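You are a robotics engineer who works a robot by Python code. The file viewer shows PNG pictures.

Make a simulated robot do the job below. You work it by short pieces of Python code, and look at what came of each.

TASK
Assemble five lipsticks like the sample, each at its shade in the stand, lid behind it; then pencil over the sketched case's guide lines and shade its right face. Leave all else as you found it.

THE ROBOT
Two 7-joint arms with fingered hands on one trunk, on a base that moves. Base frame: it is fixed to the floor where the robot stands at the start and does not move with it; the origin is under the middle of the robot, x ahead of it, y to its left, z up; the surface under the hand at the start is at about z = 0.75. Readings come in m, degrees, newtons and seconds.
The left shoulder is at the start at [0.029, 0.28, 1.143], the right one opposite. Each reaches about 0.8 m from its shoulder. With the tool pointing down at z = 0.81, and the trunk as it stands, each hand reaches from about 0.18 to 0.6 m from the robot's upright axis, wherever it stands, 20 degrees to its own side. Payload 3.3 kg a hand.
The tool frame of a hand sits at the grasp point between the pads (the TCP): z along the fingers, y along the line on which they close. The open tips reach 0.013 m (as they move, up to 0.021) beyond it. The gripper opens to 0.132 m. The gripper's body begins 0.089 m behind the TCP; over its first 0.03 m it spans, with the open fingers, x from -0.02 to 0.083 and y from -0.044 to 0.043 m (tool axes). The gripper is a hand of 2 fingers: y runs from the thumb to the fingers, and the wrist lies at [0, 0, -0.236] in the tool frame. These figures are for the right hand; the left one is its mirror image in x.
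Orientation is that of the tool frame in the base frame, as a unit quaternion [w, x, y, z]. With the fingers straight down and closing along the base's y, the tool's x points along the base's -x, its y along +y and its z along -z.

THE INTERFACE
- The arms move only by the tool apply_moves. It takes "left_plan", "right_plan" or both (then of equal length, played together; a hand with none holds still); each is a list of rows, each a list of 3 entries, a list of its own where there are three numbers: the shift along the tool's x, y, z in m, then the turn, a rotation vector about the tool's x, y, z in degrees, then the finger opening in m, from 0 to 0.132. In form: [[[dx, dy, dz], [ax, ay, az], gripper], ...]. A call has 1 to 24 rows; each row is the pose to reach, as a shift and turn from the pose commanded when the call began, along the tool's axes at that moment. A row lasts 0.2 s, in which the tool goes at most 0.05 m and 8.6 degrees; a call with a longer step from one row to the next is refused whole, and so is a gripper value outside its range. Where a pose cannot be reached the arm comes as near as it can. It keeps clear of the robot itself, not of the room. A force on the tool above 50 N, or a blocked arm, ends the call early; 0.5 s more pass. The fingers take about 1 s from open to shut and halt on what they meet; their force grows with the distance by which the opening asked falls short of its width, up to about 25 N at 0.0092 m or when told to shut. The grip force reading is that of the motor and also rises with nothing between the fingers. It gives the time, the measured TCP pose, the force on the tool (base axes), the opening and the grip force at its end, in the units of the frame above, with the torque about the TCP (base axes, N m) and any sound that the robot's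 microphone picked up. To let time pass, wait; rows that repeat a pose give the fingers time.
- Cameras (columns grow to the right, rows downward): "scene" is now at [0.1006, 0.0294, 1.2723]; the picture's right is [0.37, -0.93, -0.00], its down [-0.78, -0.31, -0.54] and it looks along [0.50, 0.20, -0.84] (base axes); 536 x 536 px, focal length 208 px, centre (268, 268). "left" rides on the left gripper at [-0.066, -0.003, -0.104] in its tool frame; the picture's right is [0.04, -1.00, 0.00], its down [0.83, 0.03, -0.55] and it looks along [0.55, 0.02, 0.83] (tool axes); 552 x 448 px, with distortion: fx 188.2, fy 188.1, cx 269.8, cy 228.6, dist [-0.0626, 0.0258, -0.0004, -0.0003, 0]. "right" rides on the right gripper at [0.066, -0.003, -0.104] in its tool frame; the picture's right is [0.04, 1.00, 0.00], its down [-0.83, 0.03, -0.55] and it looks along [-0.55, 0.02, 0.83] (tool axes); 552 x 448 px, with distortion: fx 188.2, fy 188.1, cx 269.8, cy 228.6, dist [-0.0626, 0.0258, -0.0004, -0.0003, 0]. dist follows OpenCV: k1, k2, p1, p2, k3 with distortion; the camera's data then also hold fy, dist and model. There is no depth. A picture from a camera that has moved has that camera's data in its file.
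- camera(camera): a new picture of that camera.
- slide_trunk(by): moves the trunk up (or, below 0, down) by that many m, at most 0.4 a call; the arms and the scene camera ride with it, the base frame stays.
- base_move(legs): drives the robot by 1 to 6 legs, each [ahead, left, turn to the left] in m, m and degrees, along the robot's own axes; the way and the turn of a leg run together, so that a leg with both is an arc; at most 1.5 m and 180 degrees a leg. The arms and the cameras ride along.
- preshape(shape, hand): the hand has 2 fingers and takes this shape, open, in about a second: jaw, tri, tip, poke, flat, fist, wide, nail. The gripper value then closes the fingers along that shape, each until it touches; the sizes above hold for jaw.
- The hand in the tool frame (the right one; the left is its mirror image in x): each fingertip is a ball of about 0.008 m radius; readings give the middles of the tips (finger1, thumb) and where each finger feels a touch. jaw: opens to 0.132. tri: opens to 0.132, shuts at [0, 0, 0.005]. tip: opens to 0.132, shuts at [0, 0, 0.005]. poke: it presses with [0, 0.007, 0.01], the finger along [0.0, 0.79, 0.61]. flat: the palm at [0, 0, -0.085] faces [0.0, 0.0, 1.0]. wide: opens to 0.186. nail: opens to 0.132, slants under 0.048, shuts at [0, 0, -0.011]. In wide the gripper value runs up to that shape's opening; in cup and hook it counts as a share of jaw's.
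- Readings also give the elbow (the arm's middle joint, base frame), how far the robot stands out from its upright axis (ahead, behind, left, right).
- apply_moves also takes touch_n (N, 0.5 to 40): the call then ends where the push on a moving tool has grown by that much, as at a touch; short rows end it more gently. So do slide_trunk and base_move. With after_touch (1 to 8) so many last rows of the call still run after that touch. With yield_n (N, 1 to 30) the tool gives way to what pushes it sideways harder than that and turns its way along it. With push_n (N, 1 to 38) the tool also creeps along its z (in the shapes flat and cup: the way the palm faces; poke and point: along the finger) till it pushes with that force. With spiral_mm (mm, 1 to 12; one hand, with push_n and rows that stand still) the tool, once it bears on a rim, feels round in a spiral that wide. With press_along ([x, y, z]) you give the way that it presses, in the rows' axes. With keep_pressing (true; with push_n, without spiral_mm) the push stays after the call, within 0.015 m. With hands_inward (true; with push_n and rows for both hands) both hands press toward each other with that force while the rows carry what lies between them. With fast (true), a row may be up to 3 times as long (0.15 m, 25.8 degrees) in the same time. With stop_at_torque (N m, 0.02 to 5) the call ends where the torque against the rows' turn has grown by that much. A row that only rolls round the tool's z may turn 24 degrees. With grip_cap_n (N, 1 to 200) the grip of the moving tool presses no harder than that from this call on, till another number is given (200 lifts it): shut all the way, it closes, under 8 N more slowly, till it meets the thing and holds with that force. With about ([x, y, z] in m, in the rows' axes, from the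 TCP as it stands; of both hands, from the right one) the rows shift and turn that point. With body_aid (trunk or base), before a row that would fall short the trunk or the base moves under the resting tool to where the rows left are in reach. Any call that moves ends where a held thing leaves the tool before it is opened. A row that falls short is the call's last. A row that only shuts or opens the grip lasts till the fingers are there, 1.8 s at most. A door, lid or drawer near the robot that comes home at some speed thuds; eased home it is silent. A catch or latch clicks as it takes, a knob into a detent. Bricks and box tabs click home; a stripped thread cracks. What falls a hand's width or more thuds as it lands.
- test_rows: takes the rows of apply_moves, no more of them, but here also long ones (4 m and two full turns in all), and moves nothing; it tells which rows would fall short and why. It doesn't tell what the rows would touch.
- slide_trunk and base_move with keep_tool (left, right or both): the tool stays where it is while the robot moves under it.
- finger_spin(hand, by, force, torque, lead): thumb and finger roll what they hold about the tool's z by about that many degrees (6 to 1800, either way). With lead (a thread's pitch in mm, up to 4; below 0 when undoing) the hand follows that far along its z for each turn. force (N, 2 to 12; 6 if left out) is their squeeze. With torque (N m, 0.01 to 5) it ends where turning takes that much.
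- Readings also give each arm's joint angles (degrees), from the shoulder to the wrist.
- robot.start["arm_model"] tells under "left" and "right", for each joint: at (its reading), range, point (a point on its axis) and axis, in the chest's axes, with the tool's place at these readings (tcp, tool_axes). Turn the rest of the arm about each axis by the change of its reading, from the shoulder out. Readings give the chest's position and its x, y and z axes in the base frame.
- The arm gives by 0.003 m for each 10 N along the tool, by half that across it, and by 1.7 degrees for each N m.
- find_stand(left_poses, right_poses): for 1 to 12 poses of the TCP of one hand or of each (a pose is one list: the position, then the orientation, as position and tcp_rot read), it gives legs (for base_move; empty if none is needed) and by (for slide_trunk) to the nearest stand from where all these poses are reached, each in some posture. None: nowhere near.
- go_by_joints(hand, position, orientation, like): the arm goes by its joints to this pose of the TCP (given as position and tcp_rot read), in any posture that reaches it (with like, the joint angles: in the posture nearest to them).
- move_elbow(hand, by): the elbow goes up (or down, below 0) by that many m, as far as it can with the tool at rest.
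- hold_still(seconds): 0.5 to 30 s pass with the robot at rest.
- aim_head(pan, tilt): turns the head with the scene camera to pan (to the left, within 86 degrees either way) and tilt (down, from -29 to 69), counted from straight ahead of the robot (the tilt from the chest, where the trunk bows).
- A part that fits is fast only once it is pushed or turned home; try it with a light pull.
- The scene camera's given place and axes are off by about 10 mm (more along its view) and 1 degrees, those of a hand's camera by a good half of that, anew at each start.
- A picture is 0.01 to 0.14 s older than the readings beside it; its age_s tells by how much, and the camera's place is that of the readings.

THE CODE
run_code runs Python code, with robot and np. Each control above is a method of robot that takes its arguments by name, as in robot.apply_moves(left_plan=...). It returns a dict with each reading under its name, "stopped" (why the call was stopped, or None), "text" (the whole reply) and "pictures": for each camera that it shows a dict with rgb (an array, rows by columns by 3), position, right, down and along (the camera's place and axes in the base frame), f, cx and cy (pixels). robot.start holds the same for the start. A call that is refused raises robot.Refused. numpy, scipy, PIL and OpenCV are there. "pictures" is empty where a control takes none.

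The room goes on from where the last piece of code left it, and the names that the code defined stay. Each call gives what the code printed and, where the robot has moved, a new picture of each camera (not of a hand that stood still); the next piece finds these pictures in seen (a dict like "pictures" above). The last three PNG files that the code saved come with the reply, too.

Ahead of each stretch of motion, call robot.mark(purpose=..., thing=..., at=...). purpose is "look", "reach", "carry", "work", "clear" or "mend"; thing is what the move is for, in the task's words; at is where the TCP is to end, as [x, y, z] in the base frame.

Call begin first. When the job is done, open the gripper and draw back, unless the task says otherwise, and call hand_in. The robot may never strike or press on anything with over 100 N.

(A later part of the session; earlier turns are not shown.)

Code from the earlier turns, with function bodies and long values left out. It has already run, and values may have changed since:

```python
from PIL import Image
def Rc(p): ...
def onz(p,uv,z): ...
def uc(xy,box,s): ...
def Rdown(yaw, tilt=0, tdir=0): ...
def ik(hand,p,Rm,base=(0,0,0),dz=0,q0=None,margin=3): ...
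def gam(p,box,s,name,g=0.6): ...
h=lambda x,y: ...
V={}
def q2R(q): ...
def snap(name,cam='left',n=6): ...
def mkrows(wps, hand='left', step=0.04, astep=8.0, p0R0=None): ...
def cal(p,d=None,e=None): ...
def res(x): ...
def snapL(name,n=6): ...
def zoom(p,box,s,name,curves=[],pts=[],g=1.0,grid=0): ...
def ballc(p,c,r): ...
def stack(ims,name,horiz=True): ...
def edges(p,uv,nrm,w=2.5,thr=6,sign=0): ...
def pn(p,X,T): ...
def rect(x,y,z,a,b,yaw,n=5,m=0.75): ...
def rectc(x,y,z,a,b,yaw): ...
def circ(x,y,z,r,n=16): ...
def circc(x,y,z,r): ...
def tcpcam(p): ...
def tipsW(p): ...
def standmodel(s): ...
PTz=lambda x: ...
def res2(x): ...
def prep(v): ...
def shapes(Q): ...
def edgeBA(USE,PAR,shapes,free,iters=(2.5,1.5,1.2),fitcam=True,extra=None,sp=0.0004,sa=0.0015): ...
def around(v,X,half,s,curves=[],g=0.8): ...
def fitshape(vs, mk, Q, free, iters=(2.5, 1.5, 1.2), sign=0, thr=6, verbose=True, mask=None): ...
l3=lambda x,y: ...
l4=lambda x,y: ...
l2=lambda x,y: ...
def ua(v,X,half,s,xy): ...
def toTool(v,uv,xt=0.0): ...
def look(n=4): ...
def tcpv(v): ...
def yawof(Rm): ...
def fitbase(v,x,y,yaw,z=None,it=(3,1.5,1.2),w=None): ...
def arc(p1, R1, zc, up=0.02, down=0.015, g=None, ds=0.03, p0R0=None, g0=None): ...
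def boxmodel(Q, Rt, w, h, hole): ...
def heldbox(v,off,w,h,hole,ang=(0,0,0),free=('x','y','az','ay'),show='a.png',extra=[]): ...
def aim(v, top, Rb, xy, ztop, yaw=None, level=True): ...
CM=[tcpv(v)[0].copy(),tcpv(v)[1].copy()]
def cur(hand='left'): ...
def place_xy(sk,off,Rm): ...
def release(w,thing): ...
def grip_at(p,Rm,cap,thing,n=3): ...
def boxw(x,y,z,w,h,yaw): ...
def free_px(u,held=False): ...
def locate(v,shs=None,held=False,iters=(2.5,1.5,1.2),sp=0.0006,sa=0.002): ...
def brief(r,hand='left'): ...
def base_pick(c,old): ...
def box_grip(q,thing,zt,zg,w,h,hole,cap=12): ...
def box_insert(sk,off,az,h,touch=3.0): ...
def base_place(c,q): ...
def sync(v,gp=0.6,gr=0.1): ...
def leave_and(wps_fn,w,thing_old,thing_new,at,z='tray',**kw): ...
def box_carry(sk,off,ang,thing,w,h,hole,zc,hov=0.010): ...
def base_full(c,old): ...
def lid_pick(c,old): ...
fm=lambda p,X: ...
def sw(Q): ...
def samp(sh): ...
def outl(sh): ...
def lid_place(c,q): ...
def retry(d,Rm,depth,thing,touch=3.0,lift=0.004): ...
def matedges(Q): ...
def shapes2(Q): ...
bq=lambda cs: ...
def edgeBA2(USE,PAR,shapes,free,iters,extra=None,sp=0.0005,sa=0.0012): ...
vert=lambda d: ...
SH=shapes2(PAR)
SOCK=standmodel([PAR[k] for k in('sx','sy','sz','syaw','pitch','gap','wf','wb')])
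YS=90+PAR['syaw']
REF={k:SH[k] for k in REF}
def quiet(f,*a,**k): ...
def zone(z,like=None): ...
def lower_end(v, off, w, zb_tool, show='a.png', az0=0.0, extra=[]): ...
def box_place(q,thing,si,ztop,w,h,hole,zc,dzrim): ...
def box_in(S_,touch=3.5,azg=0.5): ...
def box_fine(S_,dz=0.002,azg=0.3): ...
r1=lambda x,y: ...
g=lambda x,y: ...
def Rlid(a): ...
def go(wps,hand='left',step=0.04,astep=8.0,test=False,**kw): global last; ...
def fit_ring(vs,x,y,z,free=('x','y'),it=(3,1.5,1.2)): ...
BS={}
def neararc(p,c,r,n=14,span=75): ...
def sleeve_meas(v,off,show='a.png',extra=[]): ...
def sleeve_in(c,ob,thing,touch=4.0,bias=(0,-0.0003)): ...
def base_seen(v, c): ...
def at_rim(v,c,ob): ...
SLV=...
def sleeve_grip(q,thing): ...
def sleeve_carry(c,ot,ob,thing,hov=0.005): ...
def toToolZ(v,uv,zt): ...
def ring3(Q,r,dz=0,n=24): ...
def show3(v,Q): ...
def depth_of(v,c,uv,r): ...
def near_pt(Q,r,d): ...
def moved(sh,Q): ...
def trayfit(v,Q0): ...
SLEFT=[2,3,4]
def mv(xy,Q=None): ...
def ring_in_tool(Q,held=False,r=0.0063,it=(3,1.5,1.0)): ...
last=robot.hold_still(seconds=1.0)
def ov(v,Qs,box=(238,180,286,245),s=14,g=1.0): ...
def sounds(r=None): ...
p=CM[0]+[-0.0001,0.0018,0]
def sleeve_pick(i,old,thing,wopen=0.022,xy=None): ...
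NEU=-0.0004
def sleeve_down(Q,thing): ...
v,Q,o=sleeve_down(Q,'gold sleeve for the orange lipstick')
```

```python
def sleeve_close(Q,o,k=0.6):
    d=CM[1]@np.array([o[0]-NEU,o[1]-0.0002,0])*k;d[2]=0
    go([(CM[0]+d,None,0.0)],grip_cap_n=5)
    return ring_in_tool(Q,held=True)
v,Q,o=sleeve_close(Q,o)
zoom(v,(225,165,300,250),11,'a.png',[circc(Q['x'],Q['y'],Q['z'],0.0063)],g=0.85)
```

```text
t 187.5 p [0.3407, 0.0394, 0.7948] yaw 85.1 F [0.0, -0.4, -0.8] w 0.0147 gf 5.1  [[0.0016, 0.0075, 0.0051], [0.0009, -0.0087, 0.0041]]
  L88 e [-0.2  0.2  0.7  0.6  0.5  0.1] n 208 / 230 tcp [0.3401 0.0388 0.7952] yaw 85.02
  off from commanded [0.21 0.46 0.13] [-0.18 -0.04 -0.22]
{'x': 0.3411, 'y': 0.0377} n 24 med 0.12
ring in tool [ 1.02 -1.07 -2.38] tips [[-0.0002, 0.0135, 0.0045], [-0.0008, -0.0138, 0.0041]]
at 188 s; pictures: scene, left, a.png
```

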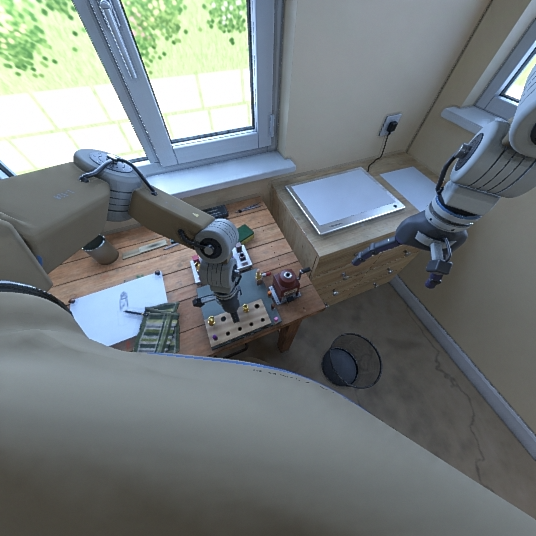

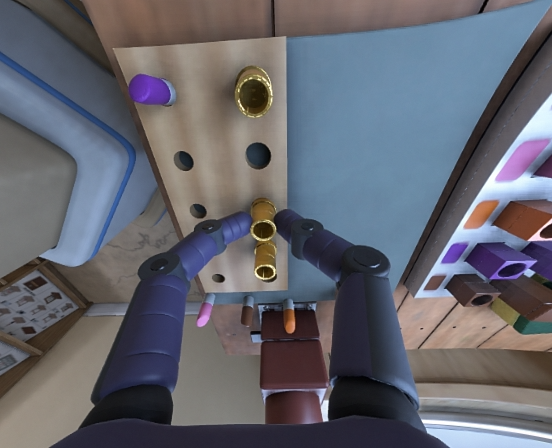

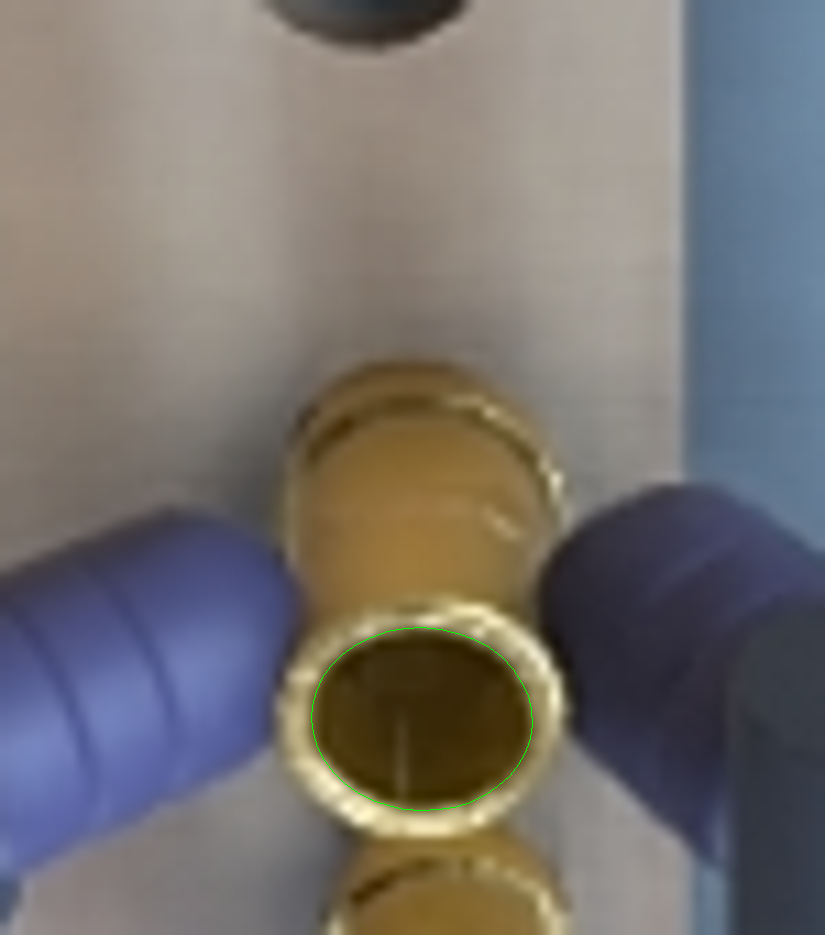

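```python
def sleeve_lift(c,Q,thing):
    b=BS[c];robot.mark(purpose='carry',thing=thing,at=[b['x'],b['y'],0.815])
    go([(CM[0]+[0,0,0.007],None,0.0,3)])
    Q=dict(Q);Q['z']+=0.007
    v,Q,o=ring_in_tool(Q,held=True)
    zoom(v,(225,165,300,250),11,'a.png',[circc(Q['x'],Q['y'],Q['z'],0.0063)],g=0.85);return v,Q,o
v,Q,o=sleeve_lift('or',Q,'gold sleeve for the orange lipstick')
```

```text
t 188.6 p [0.3403, 0.0374, 0.8024] yaw 85.1 F [-0.4, -0.2, 0.2] w 0.0141 gf 4.8  [[0.0023, 0.0087, 0.0049], [0.0006, -0.0086, 0.0037]]
  L89 e [ 0.1  0.4 -0.3  0.4  0.1  1. ] n 224 / 246 tcp [0.3399 0.0382 0.8023] yaw 85.02
  off from commanded [-0.18 -0.48  0.16] [-0.17 -0.02 -0.19]
{'x': 0.3403, 'y': 0.037} n 23 med 0.1
ring in tool [ 1.17 -0.56 -2.26] tips [[0.0, 0.013, 0.0053], [-0.0008, -0.0138, 0.0041]]
at 189 s; pictures: scene, left, a.png
```

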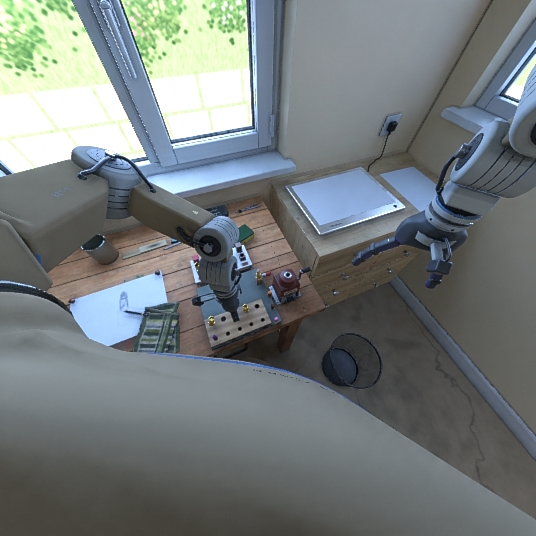

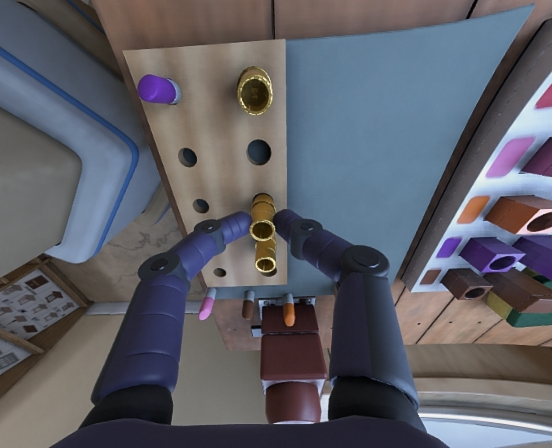

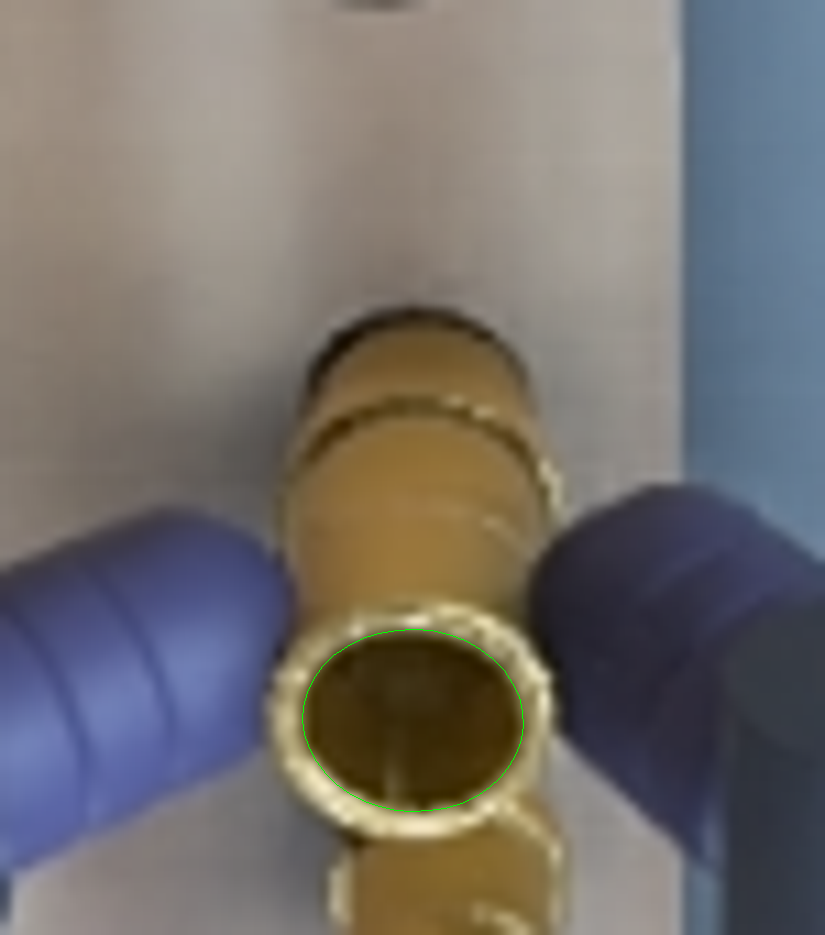

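```python
ot,ob=sleeve_meas(v,o,None)
ob0=ob if np.abs(ob[:2]-ot[:2]).max()<0.0025 else np.r_[ot[:2],0.0367]
v,ot,ob=sleeve_carry('or',ot,ob0,'gold sleeve for the orange lipstick')
```

```text
{'x': 0.3401, 'y': 0.0385} n 17 med 0.21
top in tool [ 1.05 -0.42 -2.26] bottom [-0.49 -0.14 36.74]
t 191.4 p [0.5356, 0.0102, 0.8337] yaw 85.1 F [0.4, 0.0, -0.3] w 0.0127 gf 2.5  [[0.0021, 0.008, 0.0053], [0.0008, -0.0087, 0.0043]]
  L90 e [ 0.2 -0.3  0.8 -0.1  1.5 -0.2] n 168 / 183 tcp [0.535  0.0101 0.8333] yaw 84.97
  off from commanded [-0.01  0.17  0.2 ] [-0.13  0.04 -0.31]
{'x': 0.5352, 'y': 0.009} n 19 med 0.09
top in tool [ 1.33 -0.28 -2.26] bottom [ 0.92 -0.28 36.74]
bottom err [-0.06 -1.12]
at 191 s; pictures: scene, left, a.png
```

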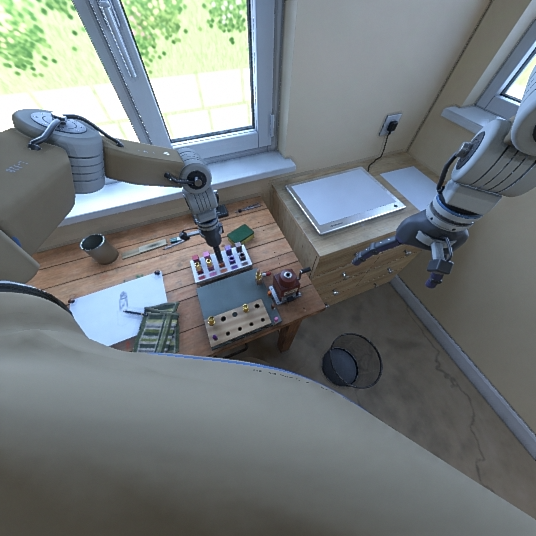

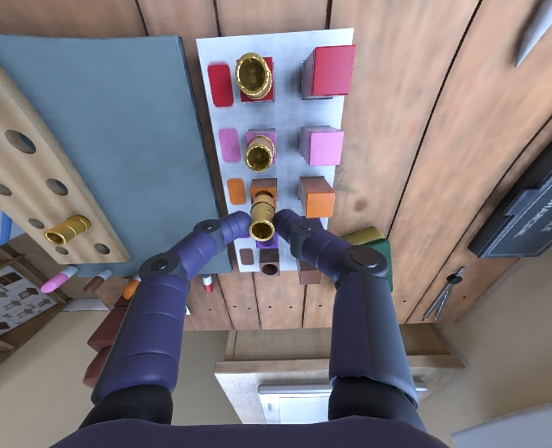

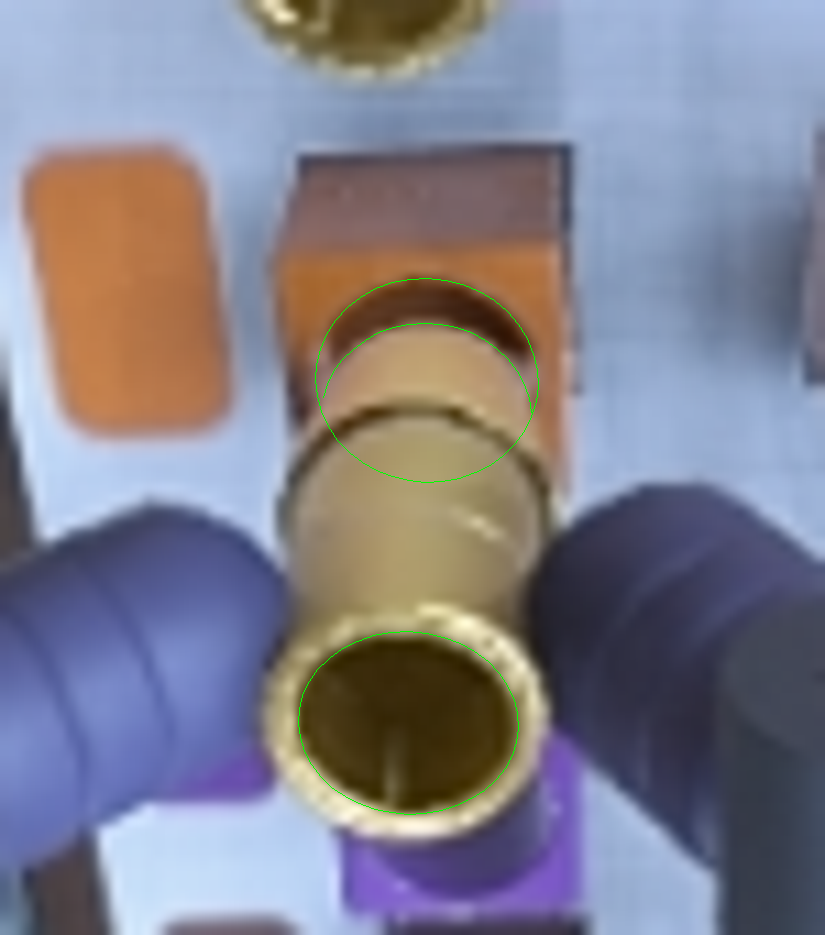

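```python
v,depth=sleeve_in('or',ob,'gold sleeve into the orange base',touch=4.0,bias=(0,0.0001));print(sounds())
def top3(v,b,z0):
    t,Rt=tcpv(v);c=t+Rt@ot
    return fitshape([v],lambda Q:[ring3(Q,0.0063)[:2]],dict(x=c[0],y=c[1],z=c[2],ax=0,ay=0),['x','y','z'],(3,2,1.5,1.0),sign=1)
Q2=top3(v,BS['or'],0);print(BS['or'])
```

```text
correction [0.03 1.21]
t 193.5 p [0.5351, 0.0117, 0.8117] yaw 85.1 F [0.4, 2.4, 2.9] w 0.0102 gf 2.9  [[0.0047, 0.0055, 0.0072], [0.0037, -0.0064, 0.0071]]
  L91 e [ 0.2 -0.3  0.1  1.1  1.2 -0.4] n 176 / 196 tcp [0.5349 0.0115 0.8119] yaw 84.98
  off from commanded [-0.17  0.32  1.28] [-0.15 -0.   -0.27]
depth 17.2 err [-0.17  0.31]
[]
{'x': 0.535, 'y': 0.0126, 'z': 0.8189} n 8 med 0.16
{'x': np.float64(0.5352365217685949), 'y': np.float64(0.010160836252252716), 'z': np.float64(0.7924069065029395), 'r': np.float64(0.008274141486547057), 'a': np.float64(-4.507040609183917)}
at 194 s; pictures: scene, left, c.png
```

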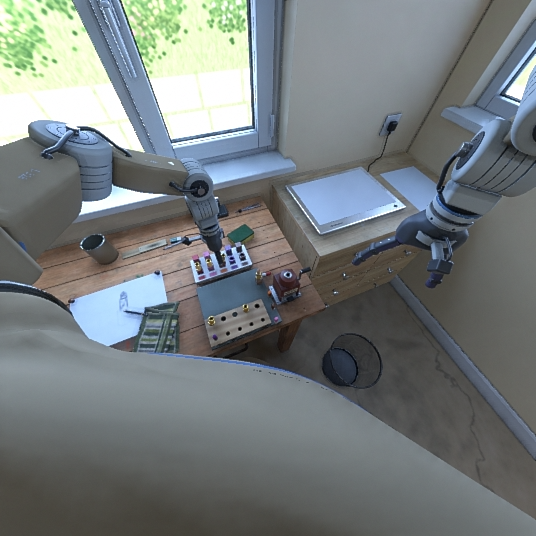

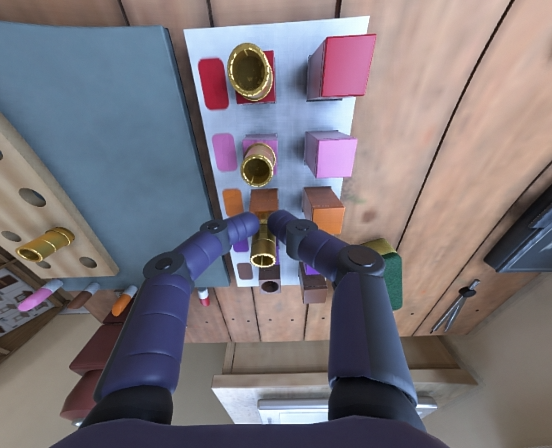

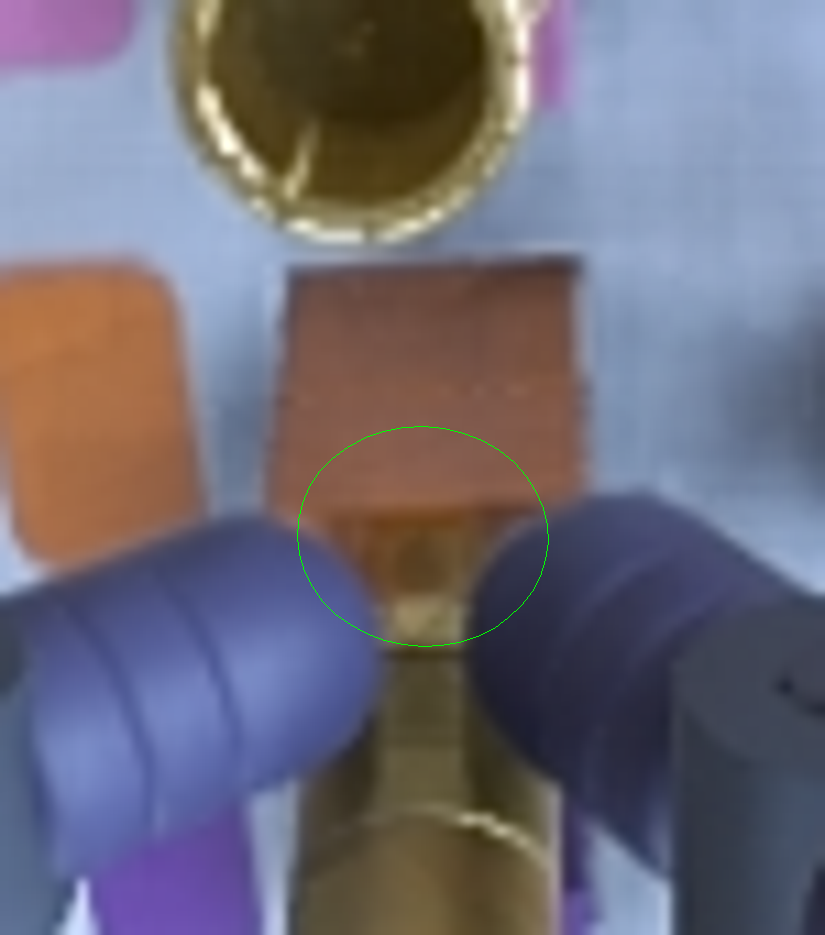

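```python
vv=look(10);V[vv]['e']=V[v]['e']
zoom(vv,(215,130,335,310),5.5,'a.png',g=0.8)
s_=snap('S_or','scene',8);zoom(s_,(190,230,260,290),14,'b.png')
r_=snap('R_or','right',4);Image.fromarray(r_['rgb']).save('c.png')
print(last['text'])
```

```text
time: 193.5
left_position: [0.5351, 0.0117, 0.8117]
left_tcp_rot: [-0.001, -0.676, 0.737, -0.001]
left_contact_force: [0.4, 2.4, 2.9]
left_ft_torque: [-0.01, -0.01, 0.0]
left_gripper_width: 0.0102
left_gripper_force: 2.9
left_shape: jaw
left_fingertips: [[0.0001, 0.009, 0.0036], [0.0, -0.0115, 0.0034]]
left_touch: [[0.0047, 0.0055, 0.0072], [0.0037, -0.0064, 0.0071]]
left_joint angles: [78.9, 36.7, -112.1, 74.1, -59.4, -1.6, -8.1]
left_elbow: [0.4993, 0.1831, 1.2213]
right_position: [0.168, -0.2821, 1.0465]
right_tcp_rot: [-0.001, 0.407, 0.914, -0.001]
right_contact_force: [0.7, 0.7, -1.3]
right_ft_torque: [0.02, 0.0, -0.01]
right_gripper_width: 0.1321
right_gripper_force: 0.1
right_shape: jaw
right_fingertips: [[0.0001, 0.0741, 0.0049], [-0.0003, -0.074, 0.0056]]
right_joint angles: [108.6, 11.2, -100.1, 92.7, -82.7, 17.3, 81.1]
right_elbow: [-0.0294, -0.3398, 1.3672]
left joints allow a turn about the tool's z of: [180.0, -200.0]
trunk travel left (down, up): [-0.564, 0.197]
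robot x, y, heading: [-0.0008, 0.09, -48.0]
stands out: [0.468, 0.286, 0.507, 0.366]
chest position: [0.0059, 0.087, 1.2818]
chest axes: [[0.6686, -0.7435, -0.0125], [0.7435, 0.6687, -0.001], [0.0091, -0.0087, 0.9999]]
head pan, tilt: [22.0, 57.3]
at 194 s; pictures: a.png, b.png, c.png
```

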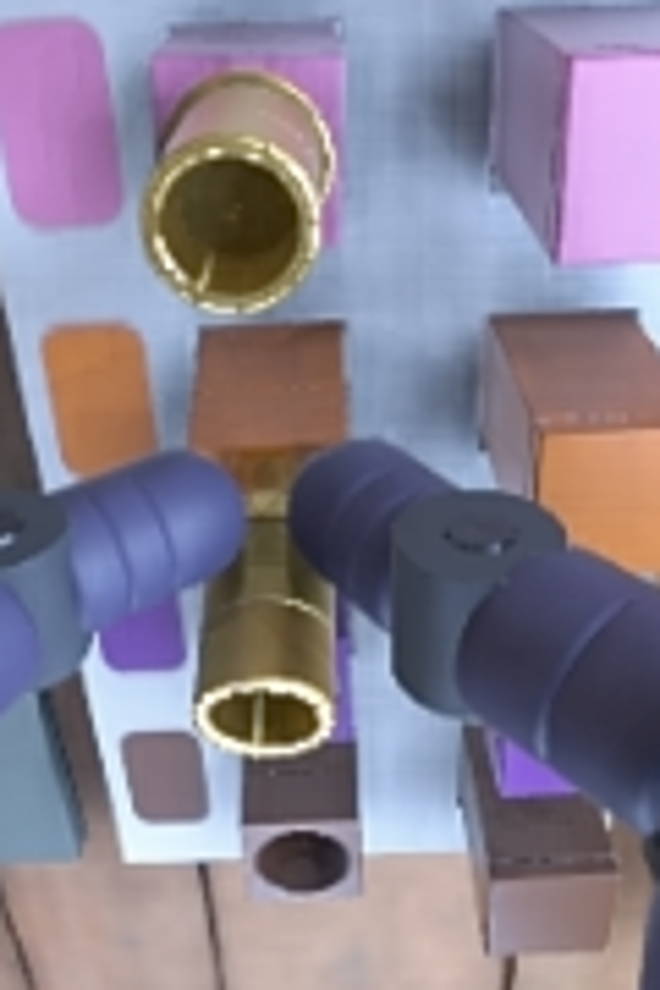

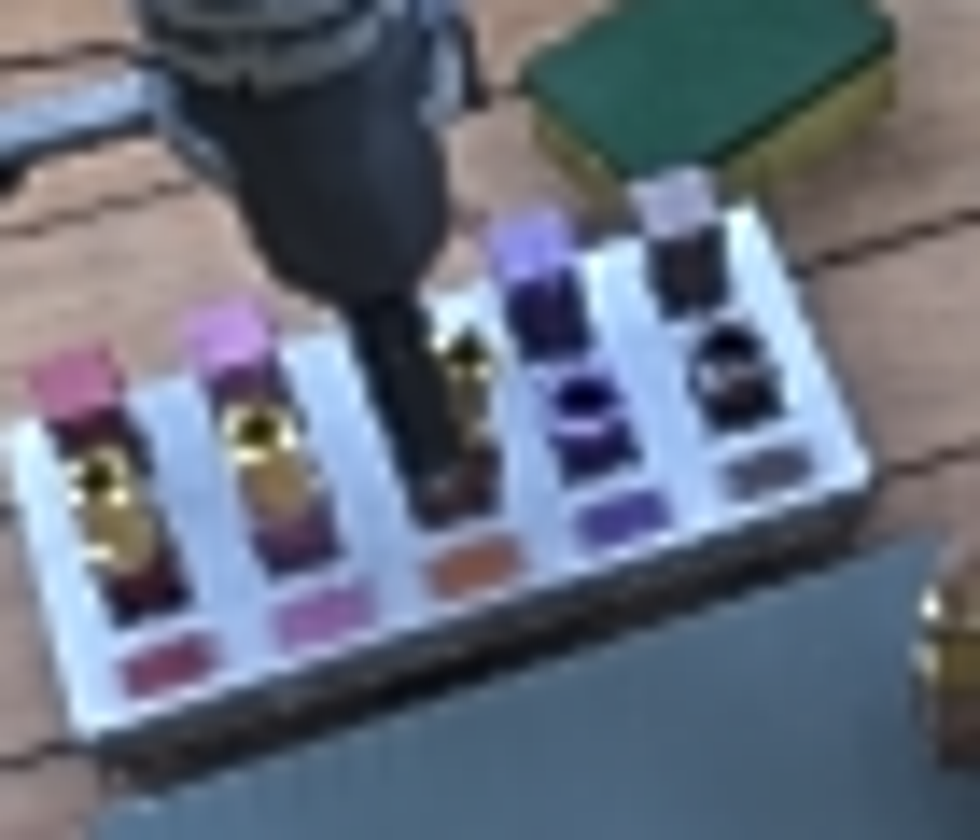

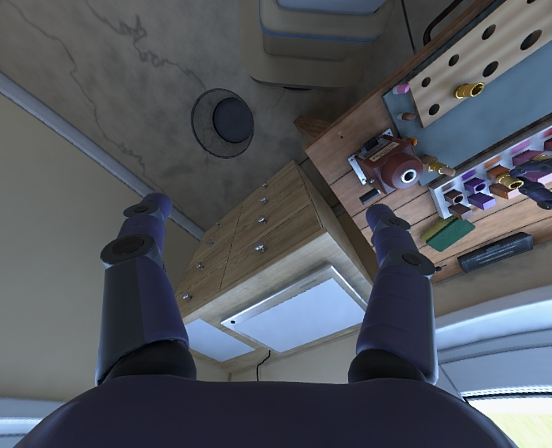

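```python
p_=cal(vv)
uv=uc((265,717),(215,130,335,310),5.5);print(uv)
for z in (0.820,0.825,0.83): print(z,onz(p_,uv,z))
c=onz(p_,uv,0.825).ravel()
Q2=fitshape([vv],lambda Q:[ring3(Q,0.0063)[:2]],dict(x=c[0],y=c[1],z=0.825,ax=16,ay=0),['x','y','z','ax'],(2,1.5,1.0),sign=1)
# base: near top edge and near bottom edge
for nm,pt in dict(topL=(190,452),topR=(349,445),botL=(200,324),botR=(344,321)).items():
    u=uc(pt,(215,130,335,310),5.5);print(nm,[onz(p_,u,z).round(4) for z in ((0.7924,0.795,0.797) if 'top' in nm else (0.7705,))])
print(SOCK[2]);print(SH['w2'] if 'w2' in SH else None)
ov(vv,[Q2],(230,175,295,285),8,0.8).save('a.png')
zoom(r_,(480,160,552,215),14,'b.png',g=0.8)
```

```text
(262.77272727272725, 259.9545454545455)
0.82 [ 0.5329 -0.0094  0.82  ]
0.825 [ 0.5338 -0.0048  0.825 ]
0.83 [ 0.5346 -0.0002  0.83  ]
{'x': 0.5334, 'y': -0.0065, 'z': 0.8234, 'ax': 16.5843} n 24 med 0.24
topL [array([0.5255, 0.013 , 0.7924]), array([0.526 , 0.0144, 0.795 ]), array([0.5264, 0.0154, 0.797 ])]
topR [array([0.5463, 0.0113, 0.7924]), array([0.5464, 0.0127, 0.795 ]), array([0.5464, 0.0138, 0.797 ])]
botL [array([0.5267, 0.022 , 0.7705])]
botR [array([0.5474, 0.0197, 0.7705])]
(np.float64(0.535613610205319), np.float64(0.009354462279100464), np.float64(0.7705288885922082), np.float64(0.022498693716828014), np.float64(0.022498693716828014), np.float64(-4.718982511862502))
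(array([[ 0.5168,  0.0046,  0.7705],
       [ 0.5173,  0.0109,  0.7705],
       [ 0.5178,  0.0172,  0.7705],
       [ 0.5145,  0.0238,  0.7705],
       [ 0.5107,  0.0241,  0.7705],
       [ 0.5069,  0.0244,  0.7705],
       [ 0.5025,  0.0184,  0.7705],
       [ 0.502 ,  0.0121,  0.7705],
       [ 0.5015,  0.0058,  0.7705],
       [ 0.5048, -0.0008,  0.7705],
       [ 0.5086, -0.0011,  0.7705],
       [ 0.5125, -0.0014,  0.7705]]), array([[ 0.0823,  0.9966,  0.    ],
       [ 0.0823,  0.9966,  0.    ],
       [ 0.0823,  0.9966,  0.    ],
       [-0.9966,  0.0823,  0.    ],
       [-0.9966,  0.0823,  0.    ],
       [-0.9966,  0.0823,  0.    ],
       [-0.0823, -0.9966,  0.    ],
       [-0.0823, -0.9966,  0.    ],
       [-0.0823, -0.9966,  0.    ],
       [ 0.9966, -0.0823,  0.    ],
       [ 0.9966, -0.0823,  0.    ],
       [ 0.9966, -0.0823,  0.    ]]))
at 194 s; pictures: a.png, b.png
```

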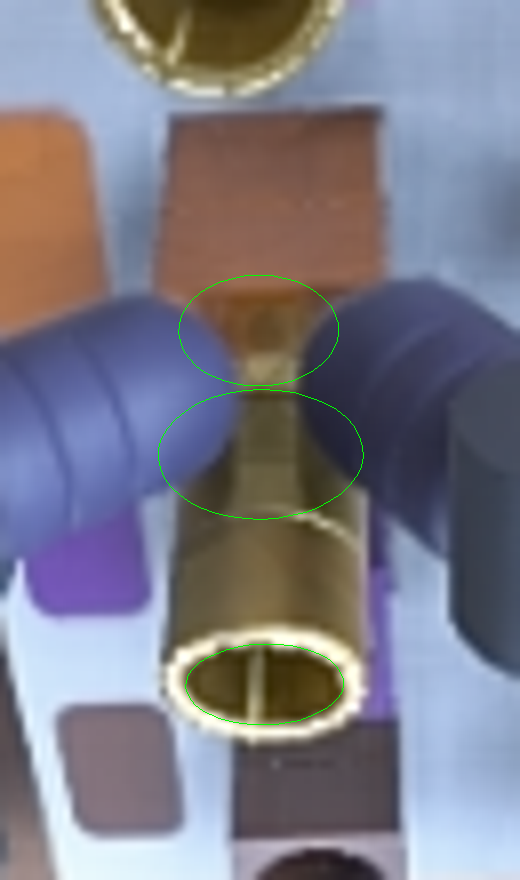

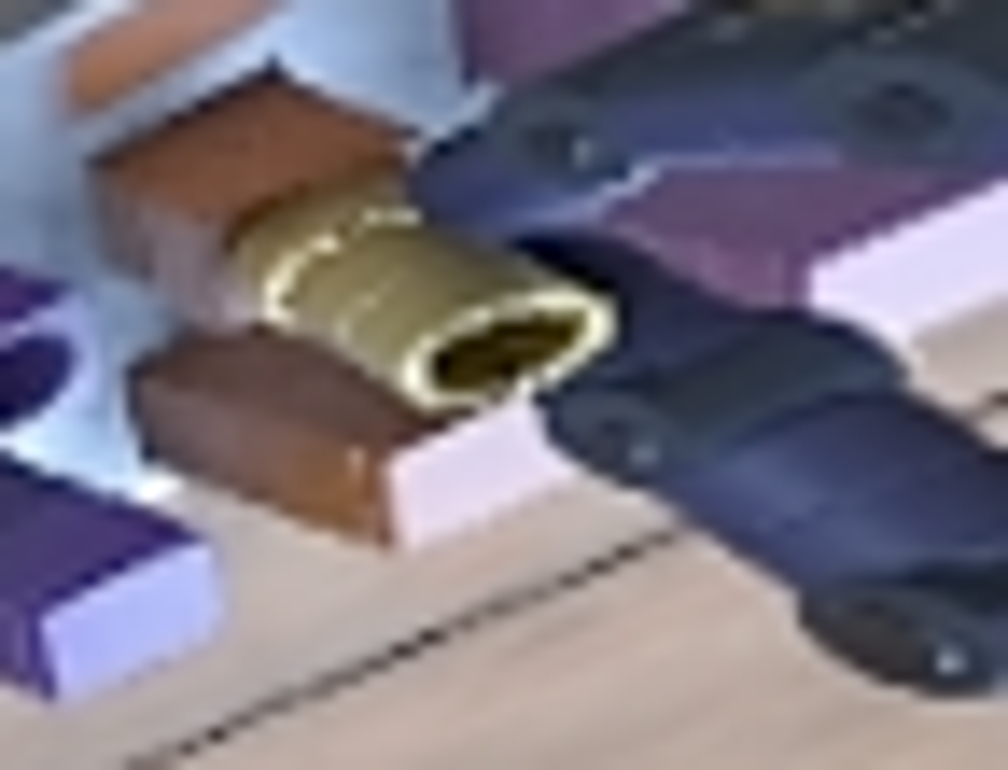

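```python
CM[0][2]=0.8106
b=BS['or'];tgt=np.array([b['x'],b['y']-0.0002,0.8185])
robot.mark(purpose='mend',thing='orange base and its sleeve',at=tgt.tolist())
go([(CM[0]+[0,0,0.003],None,0.016),(tgt,None,0.022,2)]);print(sounds())
REF.pop('Bor',None);REF.pop('Cor',None)
v=look(6);locate(v,held=True);sync(v,0.6)
zoom(v,(215,130,335,310),5.5,'a.png',[circc(b['x'],b['y'],b['z'],b['r'])],g=0.8)
```

```text
t 194.6 p [0.5367, 0.0103, 0.8186] yaw 85.1 F [0.2, 0.3, 0.2] w 0.0197 gf 0.1  
[]
  L93 e [ 0.1 -0.4  0.3  0.6  1.   0.6] n 174 / 191 tcp [0.5359 0.0092 0.8189] yaw 84.99
  off from commanded [ 0.7  -0.77  0.43] [-0.22  0.01 -0.23]
at 195 s; pictures: scene, left, a.png
```

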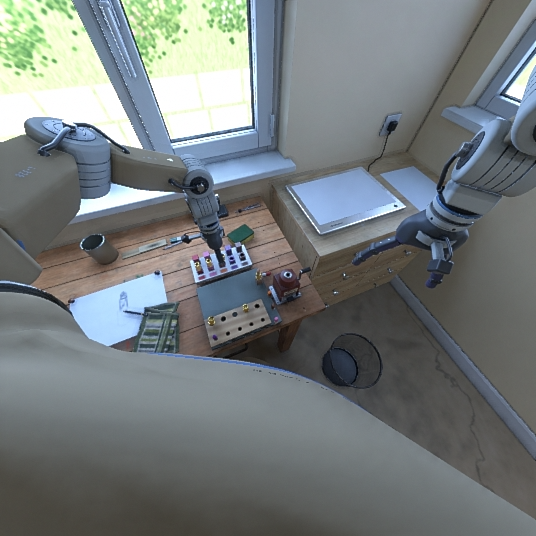

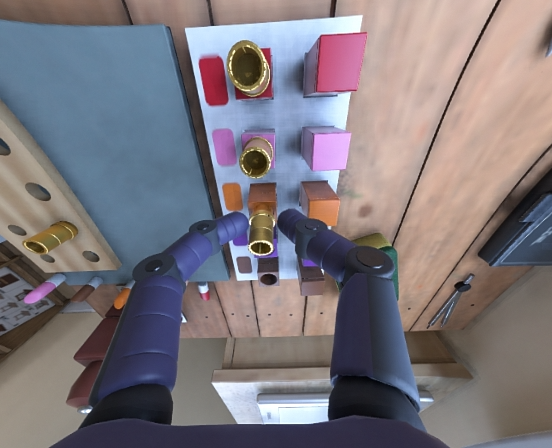

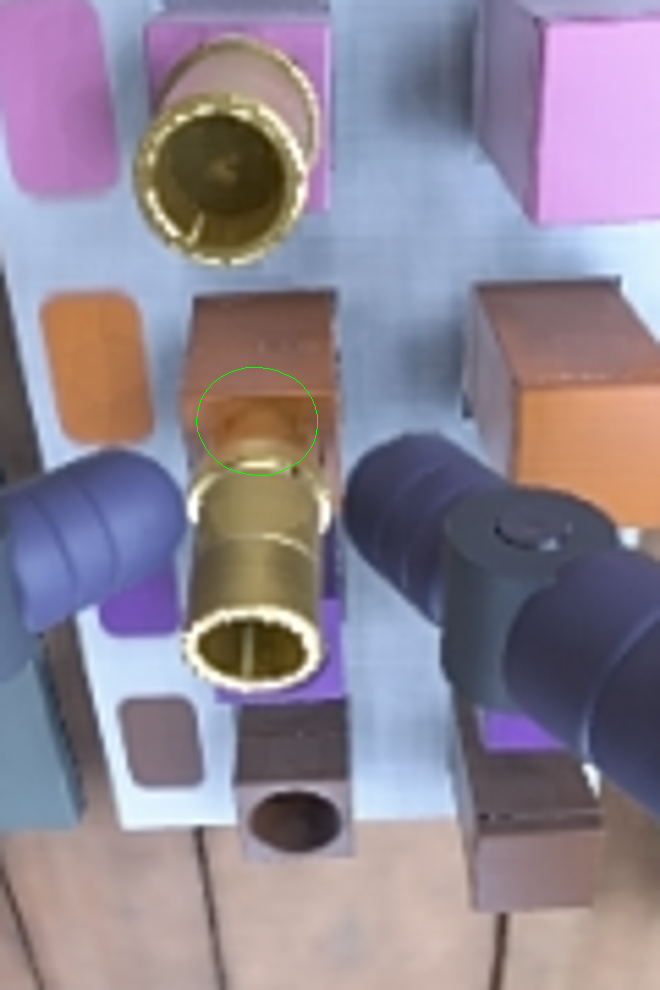

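```python
p_=cal(v);c=onz(p_,uc((253,647),(215,130,335,310),5.5),0.824).ravel()
Q2=fitshape([v],lambda Q:[ring3(Q,0.0063)[:2]],dict(x=c[0],y=c[1],z=0.824,ax=14,ay=0),['x','y','z','ax'],(2,1.5,1.0),sign=1)
Q3=fitshape([v],lambda Q:[ring3(Q,0.0063)[:2]],dict(x=c[0],y=c[1],z=0.8235,ax=14,ay=0),['x','y','ax'],(2,1.5,1.0),sign=1)
for nm,pt in dict(topL=(181,397),topR=(341,395),botL=(195,296),botR=(332,293)).items():
    u=uc(pt,(215,130,335,310),5.5);print(nm,[onz(p_,u,z).round(4) for z in ((0.7924,0.795,0.797) if 'top' in nm else (0.7705,))])
ov(v,[Q3],(230,175,295,275),9,0.8).save('a.png')
r_=snap('R_or2','right',8);zoom(r_,(480,160,552,215),14,'b.png',g=0.8)
```

```text
{'x': 0.5336, 'y': -0.0034, 'z': 0.8243, 'ax': 14.2731} n 24 med 0.29
{'x': 0.5334, 'y': -0.0041, 'ax': 13.9133} n 24 med 0.26
topL [array([0.5257, 0.0154, 0.7924]), array([0.5262, 0.0166, 0.795 ]), array([0.5265, 0.0175, 0.797 ])]
topR [array([0.547 , 0.0129, 0.7924]), array([0.5471, 0.0141, 0.795 ]), array([0.5471, 0.015 , 0.797 ])]
botL [array([0.5268, 0.0214, 0.7705])]
botR [array([0.5471, 0.0192, 0.7705])]
at 195 s; pictures: a.png, b.png
```

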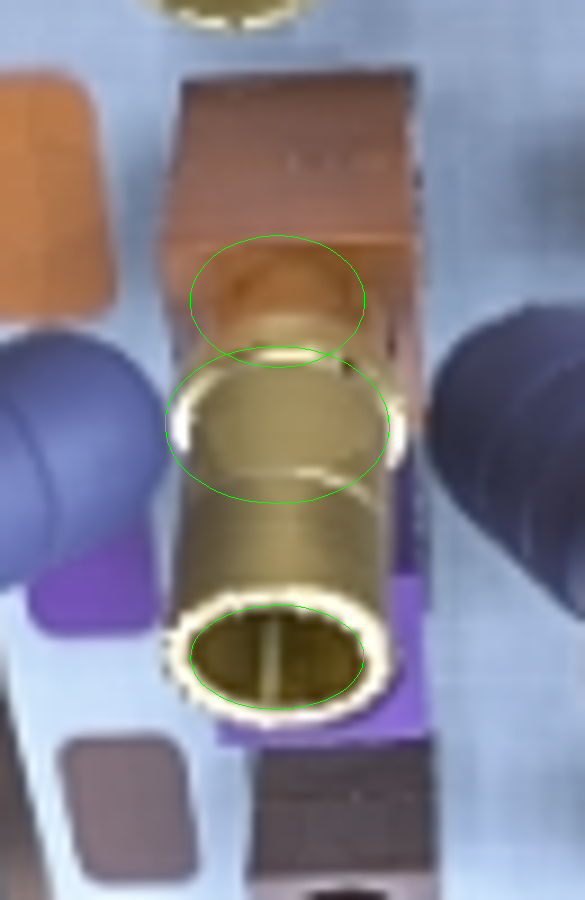

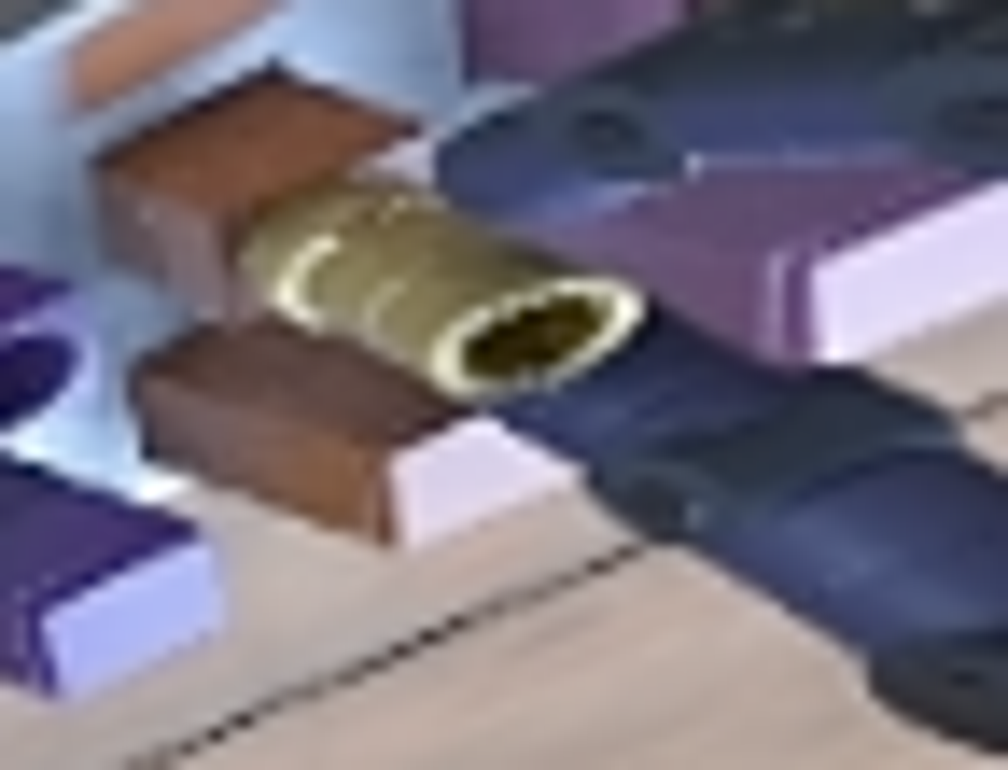

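```python
tgt=np.array([0.5338,-0.0026,0.8212])
robot.mark(purpose='mend',thing='orange base and its sleeve',at=tgt.tolist())
go([(tgt,None,None,3)])
v=look(4);locate(v,held=True);sync(v,0.7);t,Rt=tcpv(v)
Q2=fitshape([v],lambda Q:[ring3(Q,0.0063)[:2]],dict(Q2),['x','y'],(2,1.5,1.0),sign=1)
g=np.array([Q2['x'],Q2['y'],Q2['z']])+ring3(Q2,1)[2]@[0,0,-(Q2['z']-t[2]+0.005)]
print('axis at tip height in tool',(Rt.T@(g-t)*1000).round(2))
ov(v,[Q2],(230,175,295,275),9,0.8).save('a.png')
```

```text
t 195.6 p [0.5349, -0.0023, 0.8207] yaw 85.5 F [0.0, 0.0, 0.5] w 0.0231 gf 0.0  
  L94 e [ 0.3 -0.3 -0.4  0.3  1.1 -0.3] n 144 / 159 tcp [ 0.5343 -0.0025  0.8208] yaw 85.49
  off from commanded [ 0.46  0.15 -0.43] [-0.01  0.11  0.29]
{'x': 0.5336, 'y': -0.0033} n 24 med 0.25
axis at tip height in tool [-1.2   0.71  4.74]
at 196 s; pictures: scene, left, a.png
```

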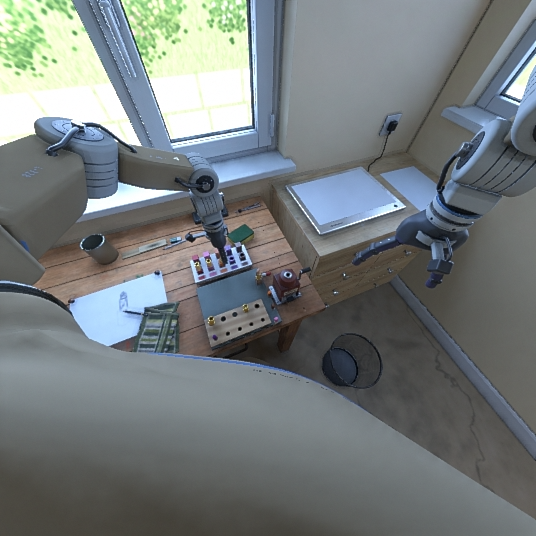

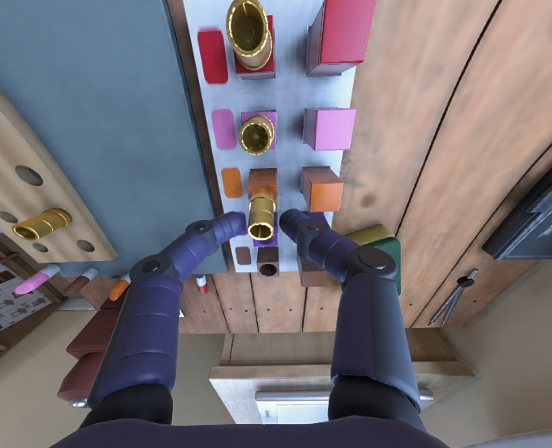

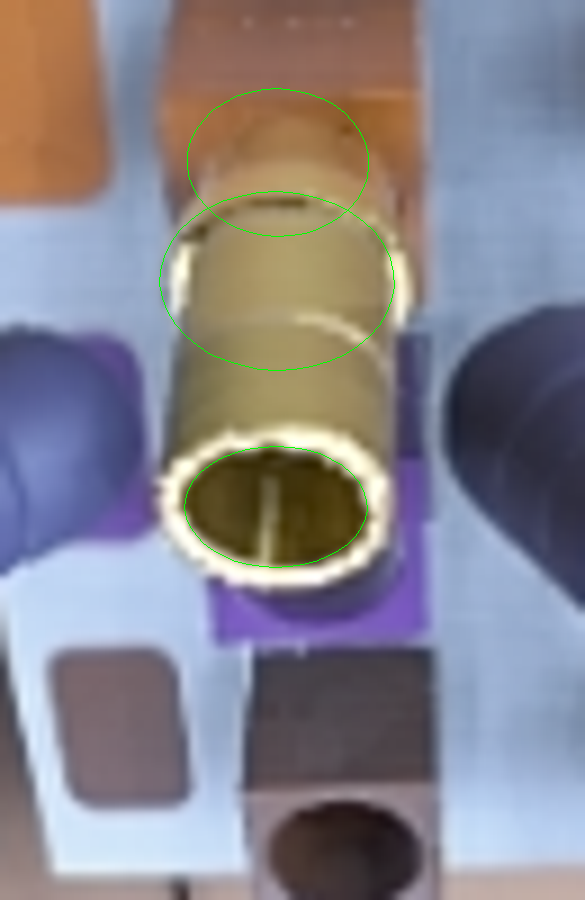

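```python
go([(CM[0]+[-0.0002,0.0004,0],None,0.0)],grip_cap_n=6)
v=look(4);locate(v,held=True);sync(v,0.7);t,Rt=tcpv(v)
Q2=fitshape([v],lambda Q:[ring3(Q,0.0063)[:2]],dict(Q2),['x','y','ax'],(3,2,1.5,1.0),sign=1)
g=np.array([Q2['x'],Q2['y'],Q2['z']])+ring3(Q2,1)[2]@[0,0,-(Q2['z']-t[2]+0.005)]
print('axis at tip height in tool',(Rt.T@(g-t)*1000).round(2))
ov(v,[Q2],(230,175,295,275),9,0.8).save('a.png')
```

```text
t 196.8 p [0.5348, -0.0022, 0.8205] yaw 85.5 F [-0.3, -0.2, 1.0] w 0.0139 gf 5.0  [[-0.0019, 0.0075, 0.0048], [-0.0008, -0.008, 0.006]]
  L95 e [ 0.4 -0.2 -0.3  0.2  1.1 -0.3] n 145 / 159 tcp [ 0.5341 -0.0024  0.8206] yaw 85.46
  off from commanded [ 0.22 -0.27 -0.32] [-0.05  0.1   0.23]
{'x': 0.5342, 'y': -0.0022, 'ax': 11.6324} n 24 med 0.23
axis at tip height in tool [-1.98  0.12  4.82]
at 197 s; pictures: scene, left, a.png
```

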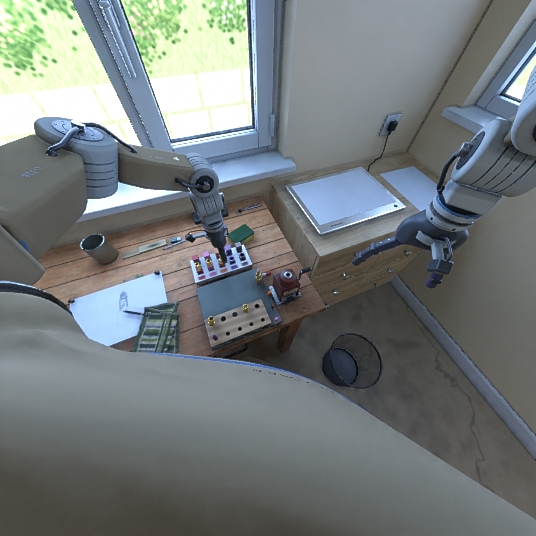

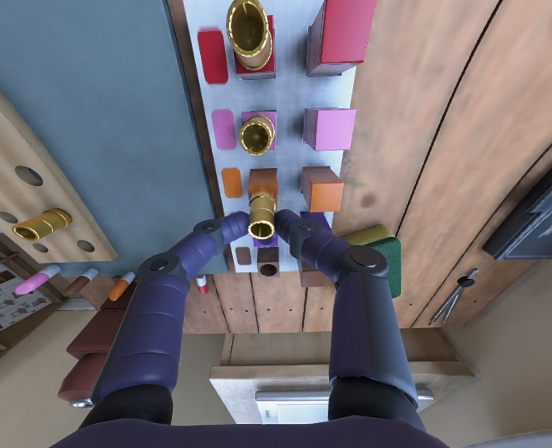

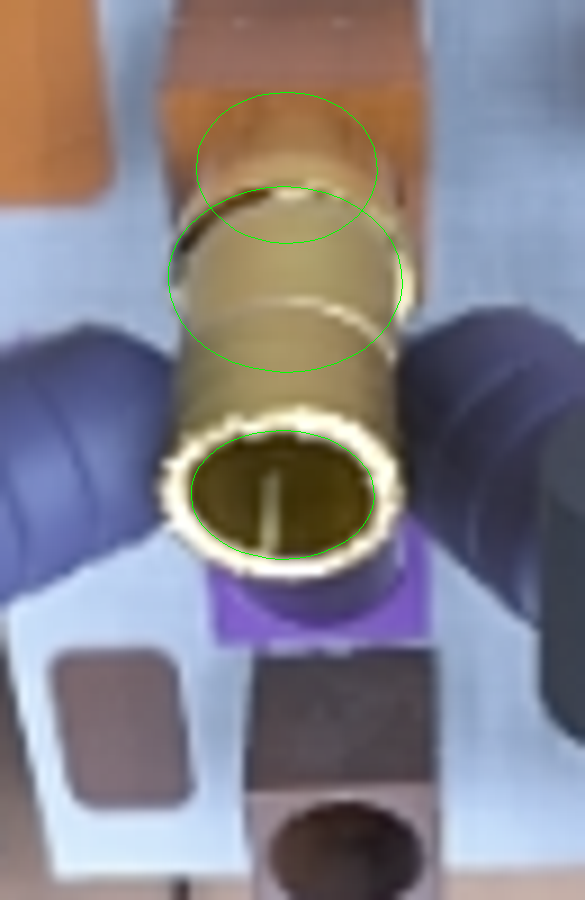

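```python
tgt=np.array([0.5352,0.0082,CM[0][2]-0.001])
robot.mark(purpose='mend',thing='orange base and its sleeve',at=tgt.tolist())
go([(tgt,None,0.0,4)]);print(sounds())
v=look(4);locate(v,held=True);sync(v,0.7);t,Rt=tcpv(v)
Q2=fitshape([v],lambda Q:[ring3(Q,0.0063)[:2]],dict(x=0.5353,y=0.010,z=0.8235,ax=0,ay=0),['x','y','z'],(3,2,1.5,1.0),sign=1)
g=np.array([Q2['x'],Q2['y'],Q2['z']])
print('top in tool',(Rt.T@(g-t)*1000).round(2))
b=BS['or'];zoom(v,(230,175,295,275),9,'a.png',[circc(Q2['x'],Q2['y'],Q2['z'],0.0063),rectc(b['x'],b['y'],b['z'],0.021,0.021,b['a'])],g=0.8)
```

```text
t 197.9 p [0.5349, 0.0082, 0.8197] yaw 85.5 F [0.6, -0.8, 0.7] w 0.0134 gf 4.7  [[-0.0015, 0.0087, 0.0056], [-0.0009, -0.0078, 0.0058]]
[]
  L96 e [ 0.1  0.2  0.7  0.6  0.2 -0.1] n 161 / 179 tcp [0.5341 0.008  0.8207] yaw 85.41
  off from commanded [-1.09 -0.19  1.  ] [-0.04  0.1   0.16]
{'x': 0.5347, 'y': 0.0122, 'z': 0.8271} n 24 med 0.2
top in tool [-4.21 -0.24 -6.39]
at 198 s; pictures: scene, left, a.png
```

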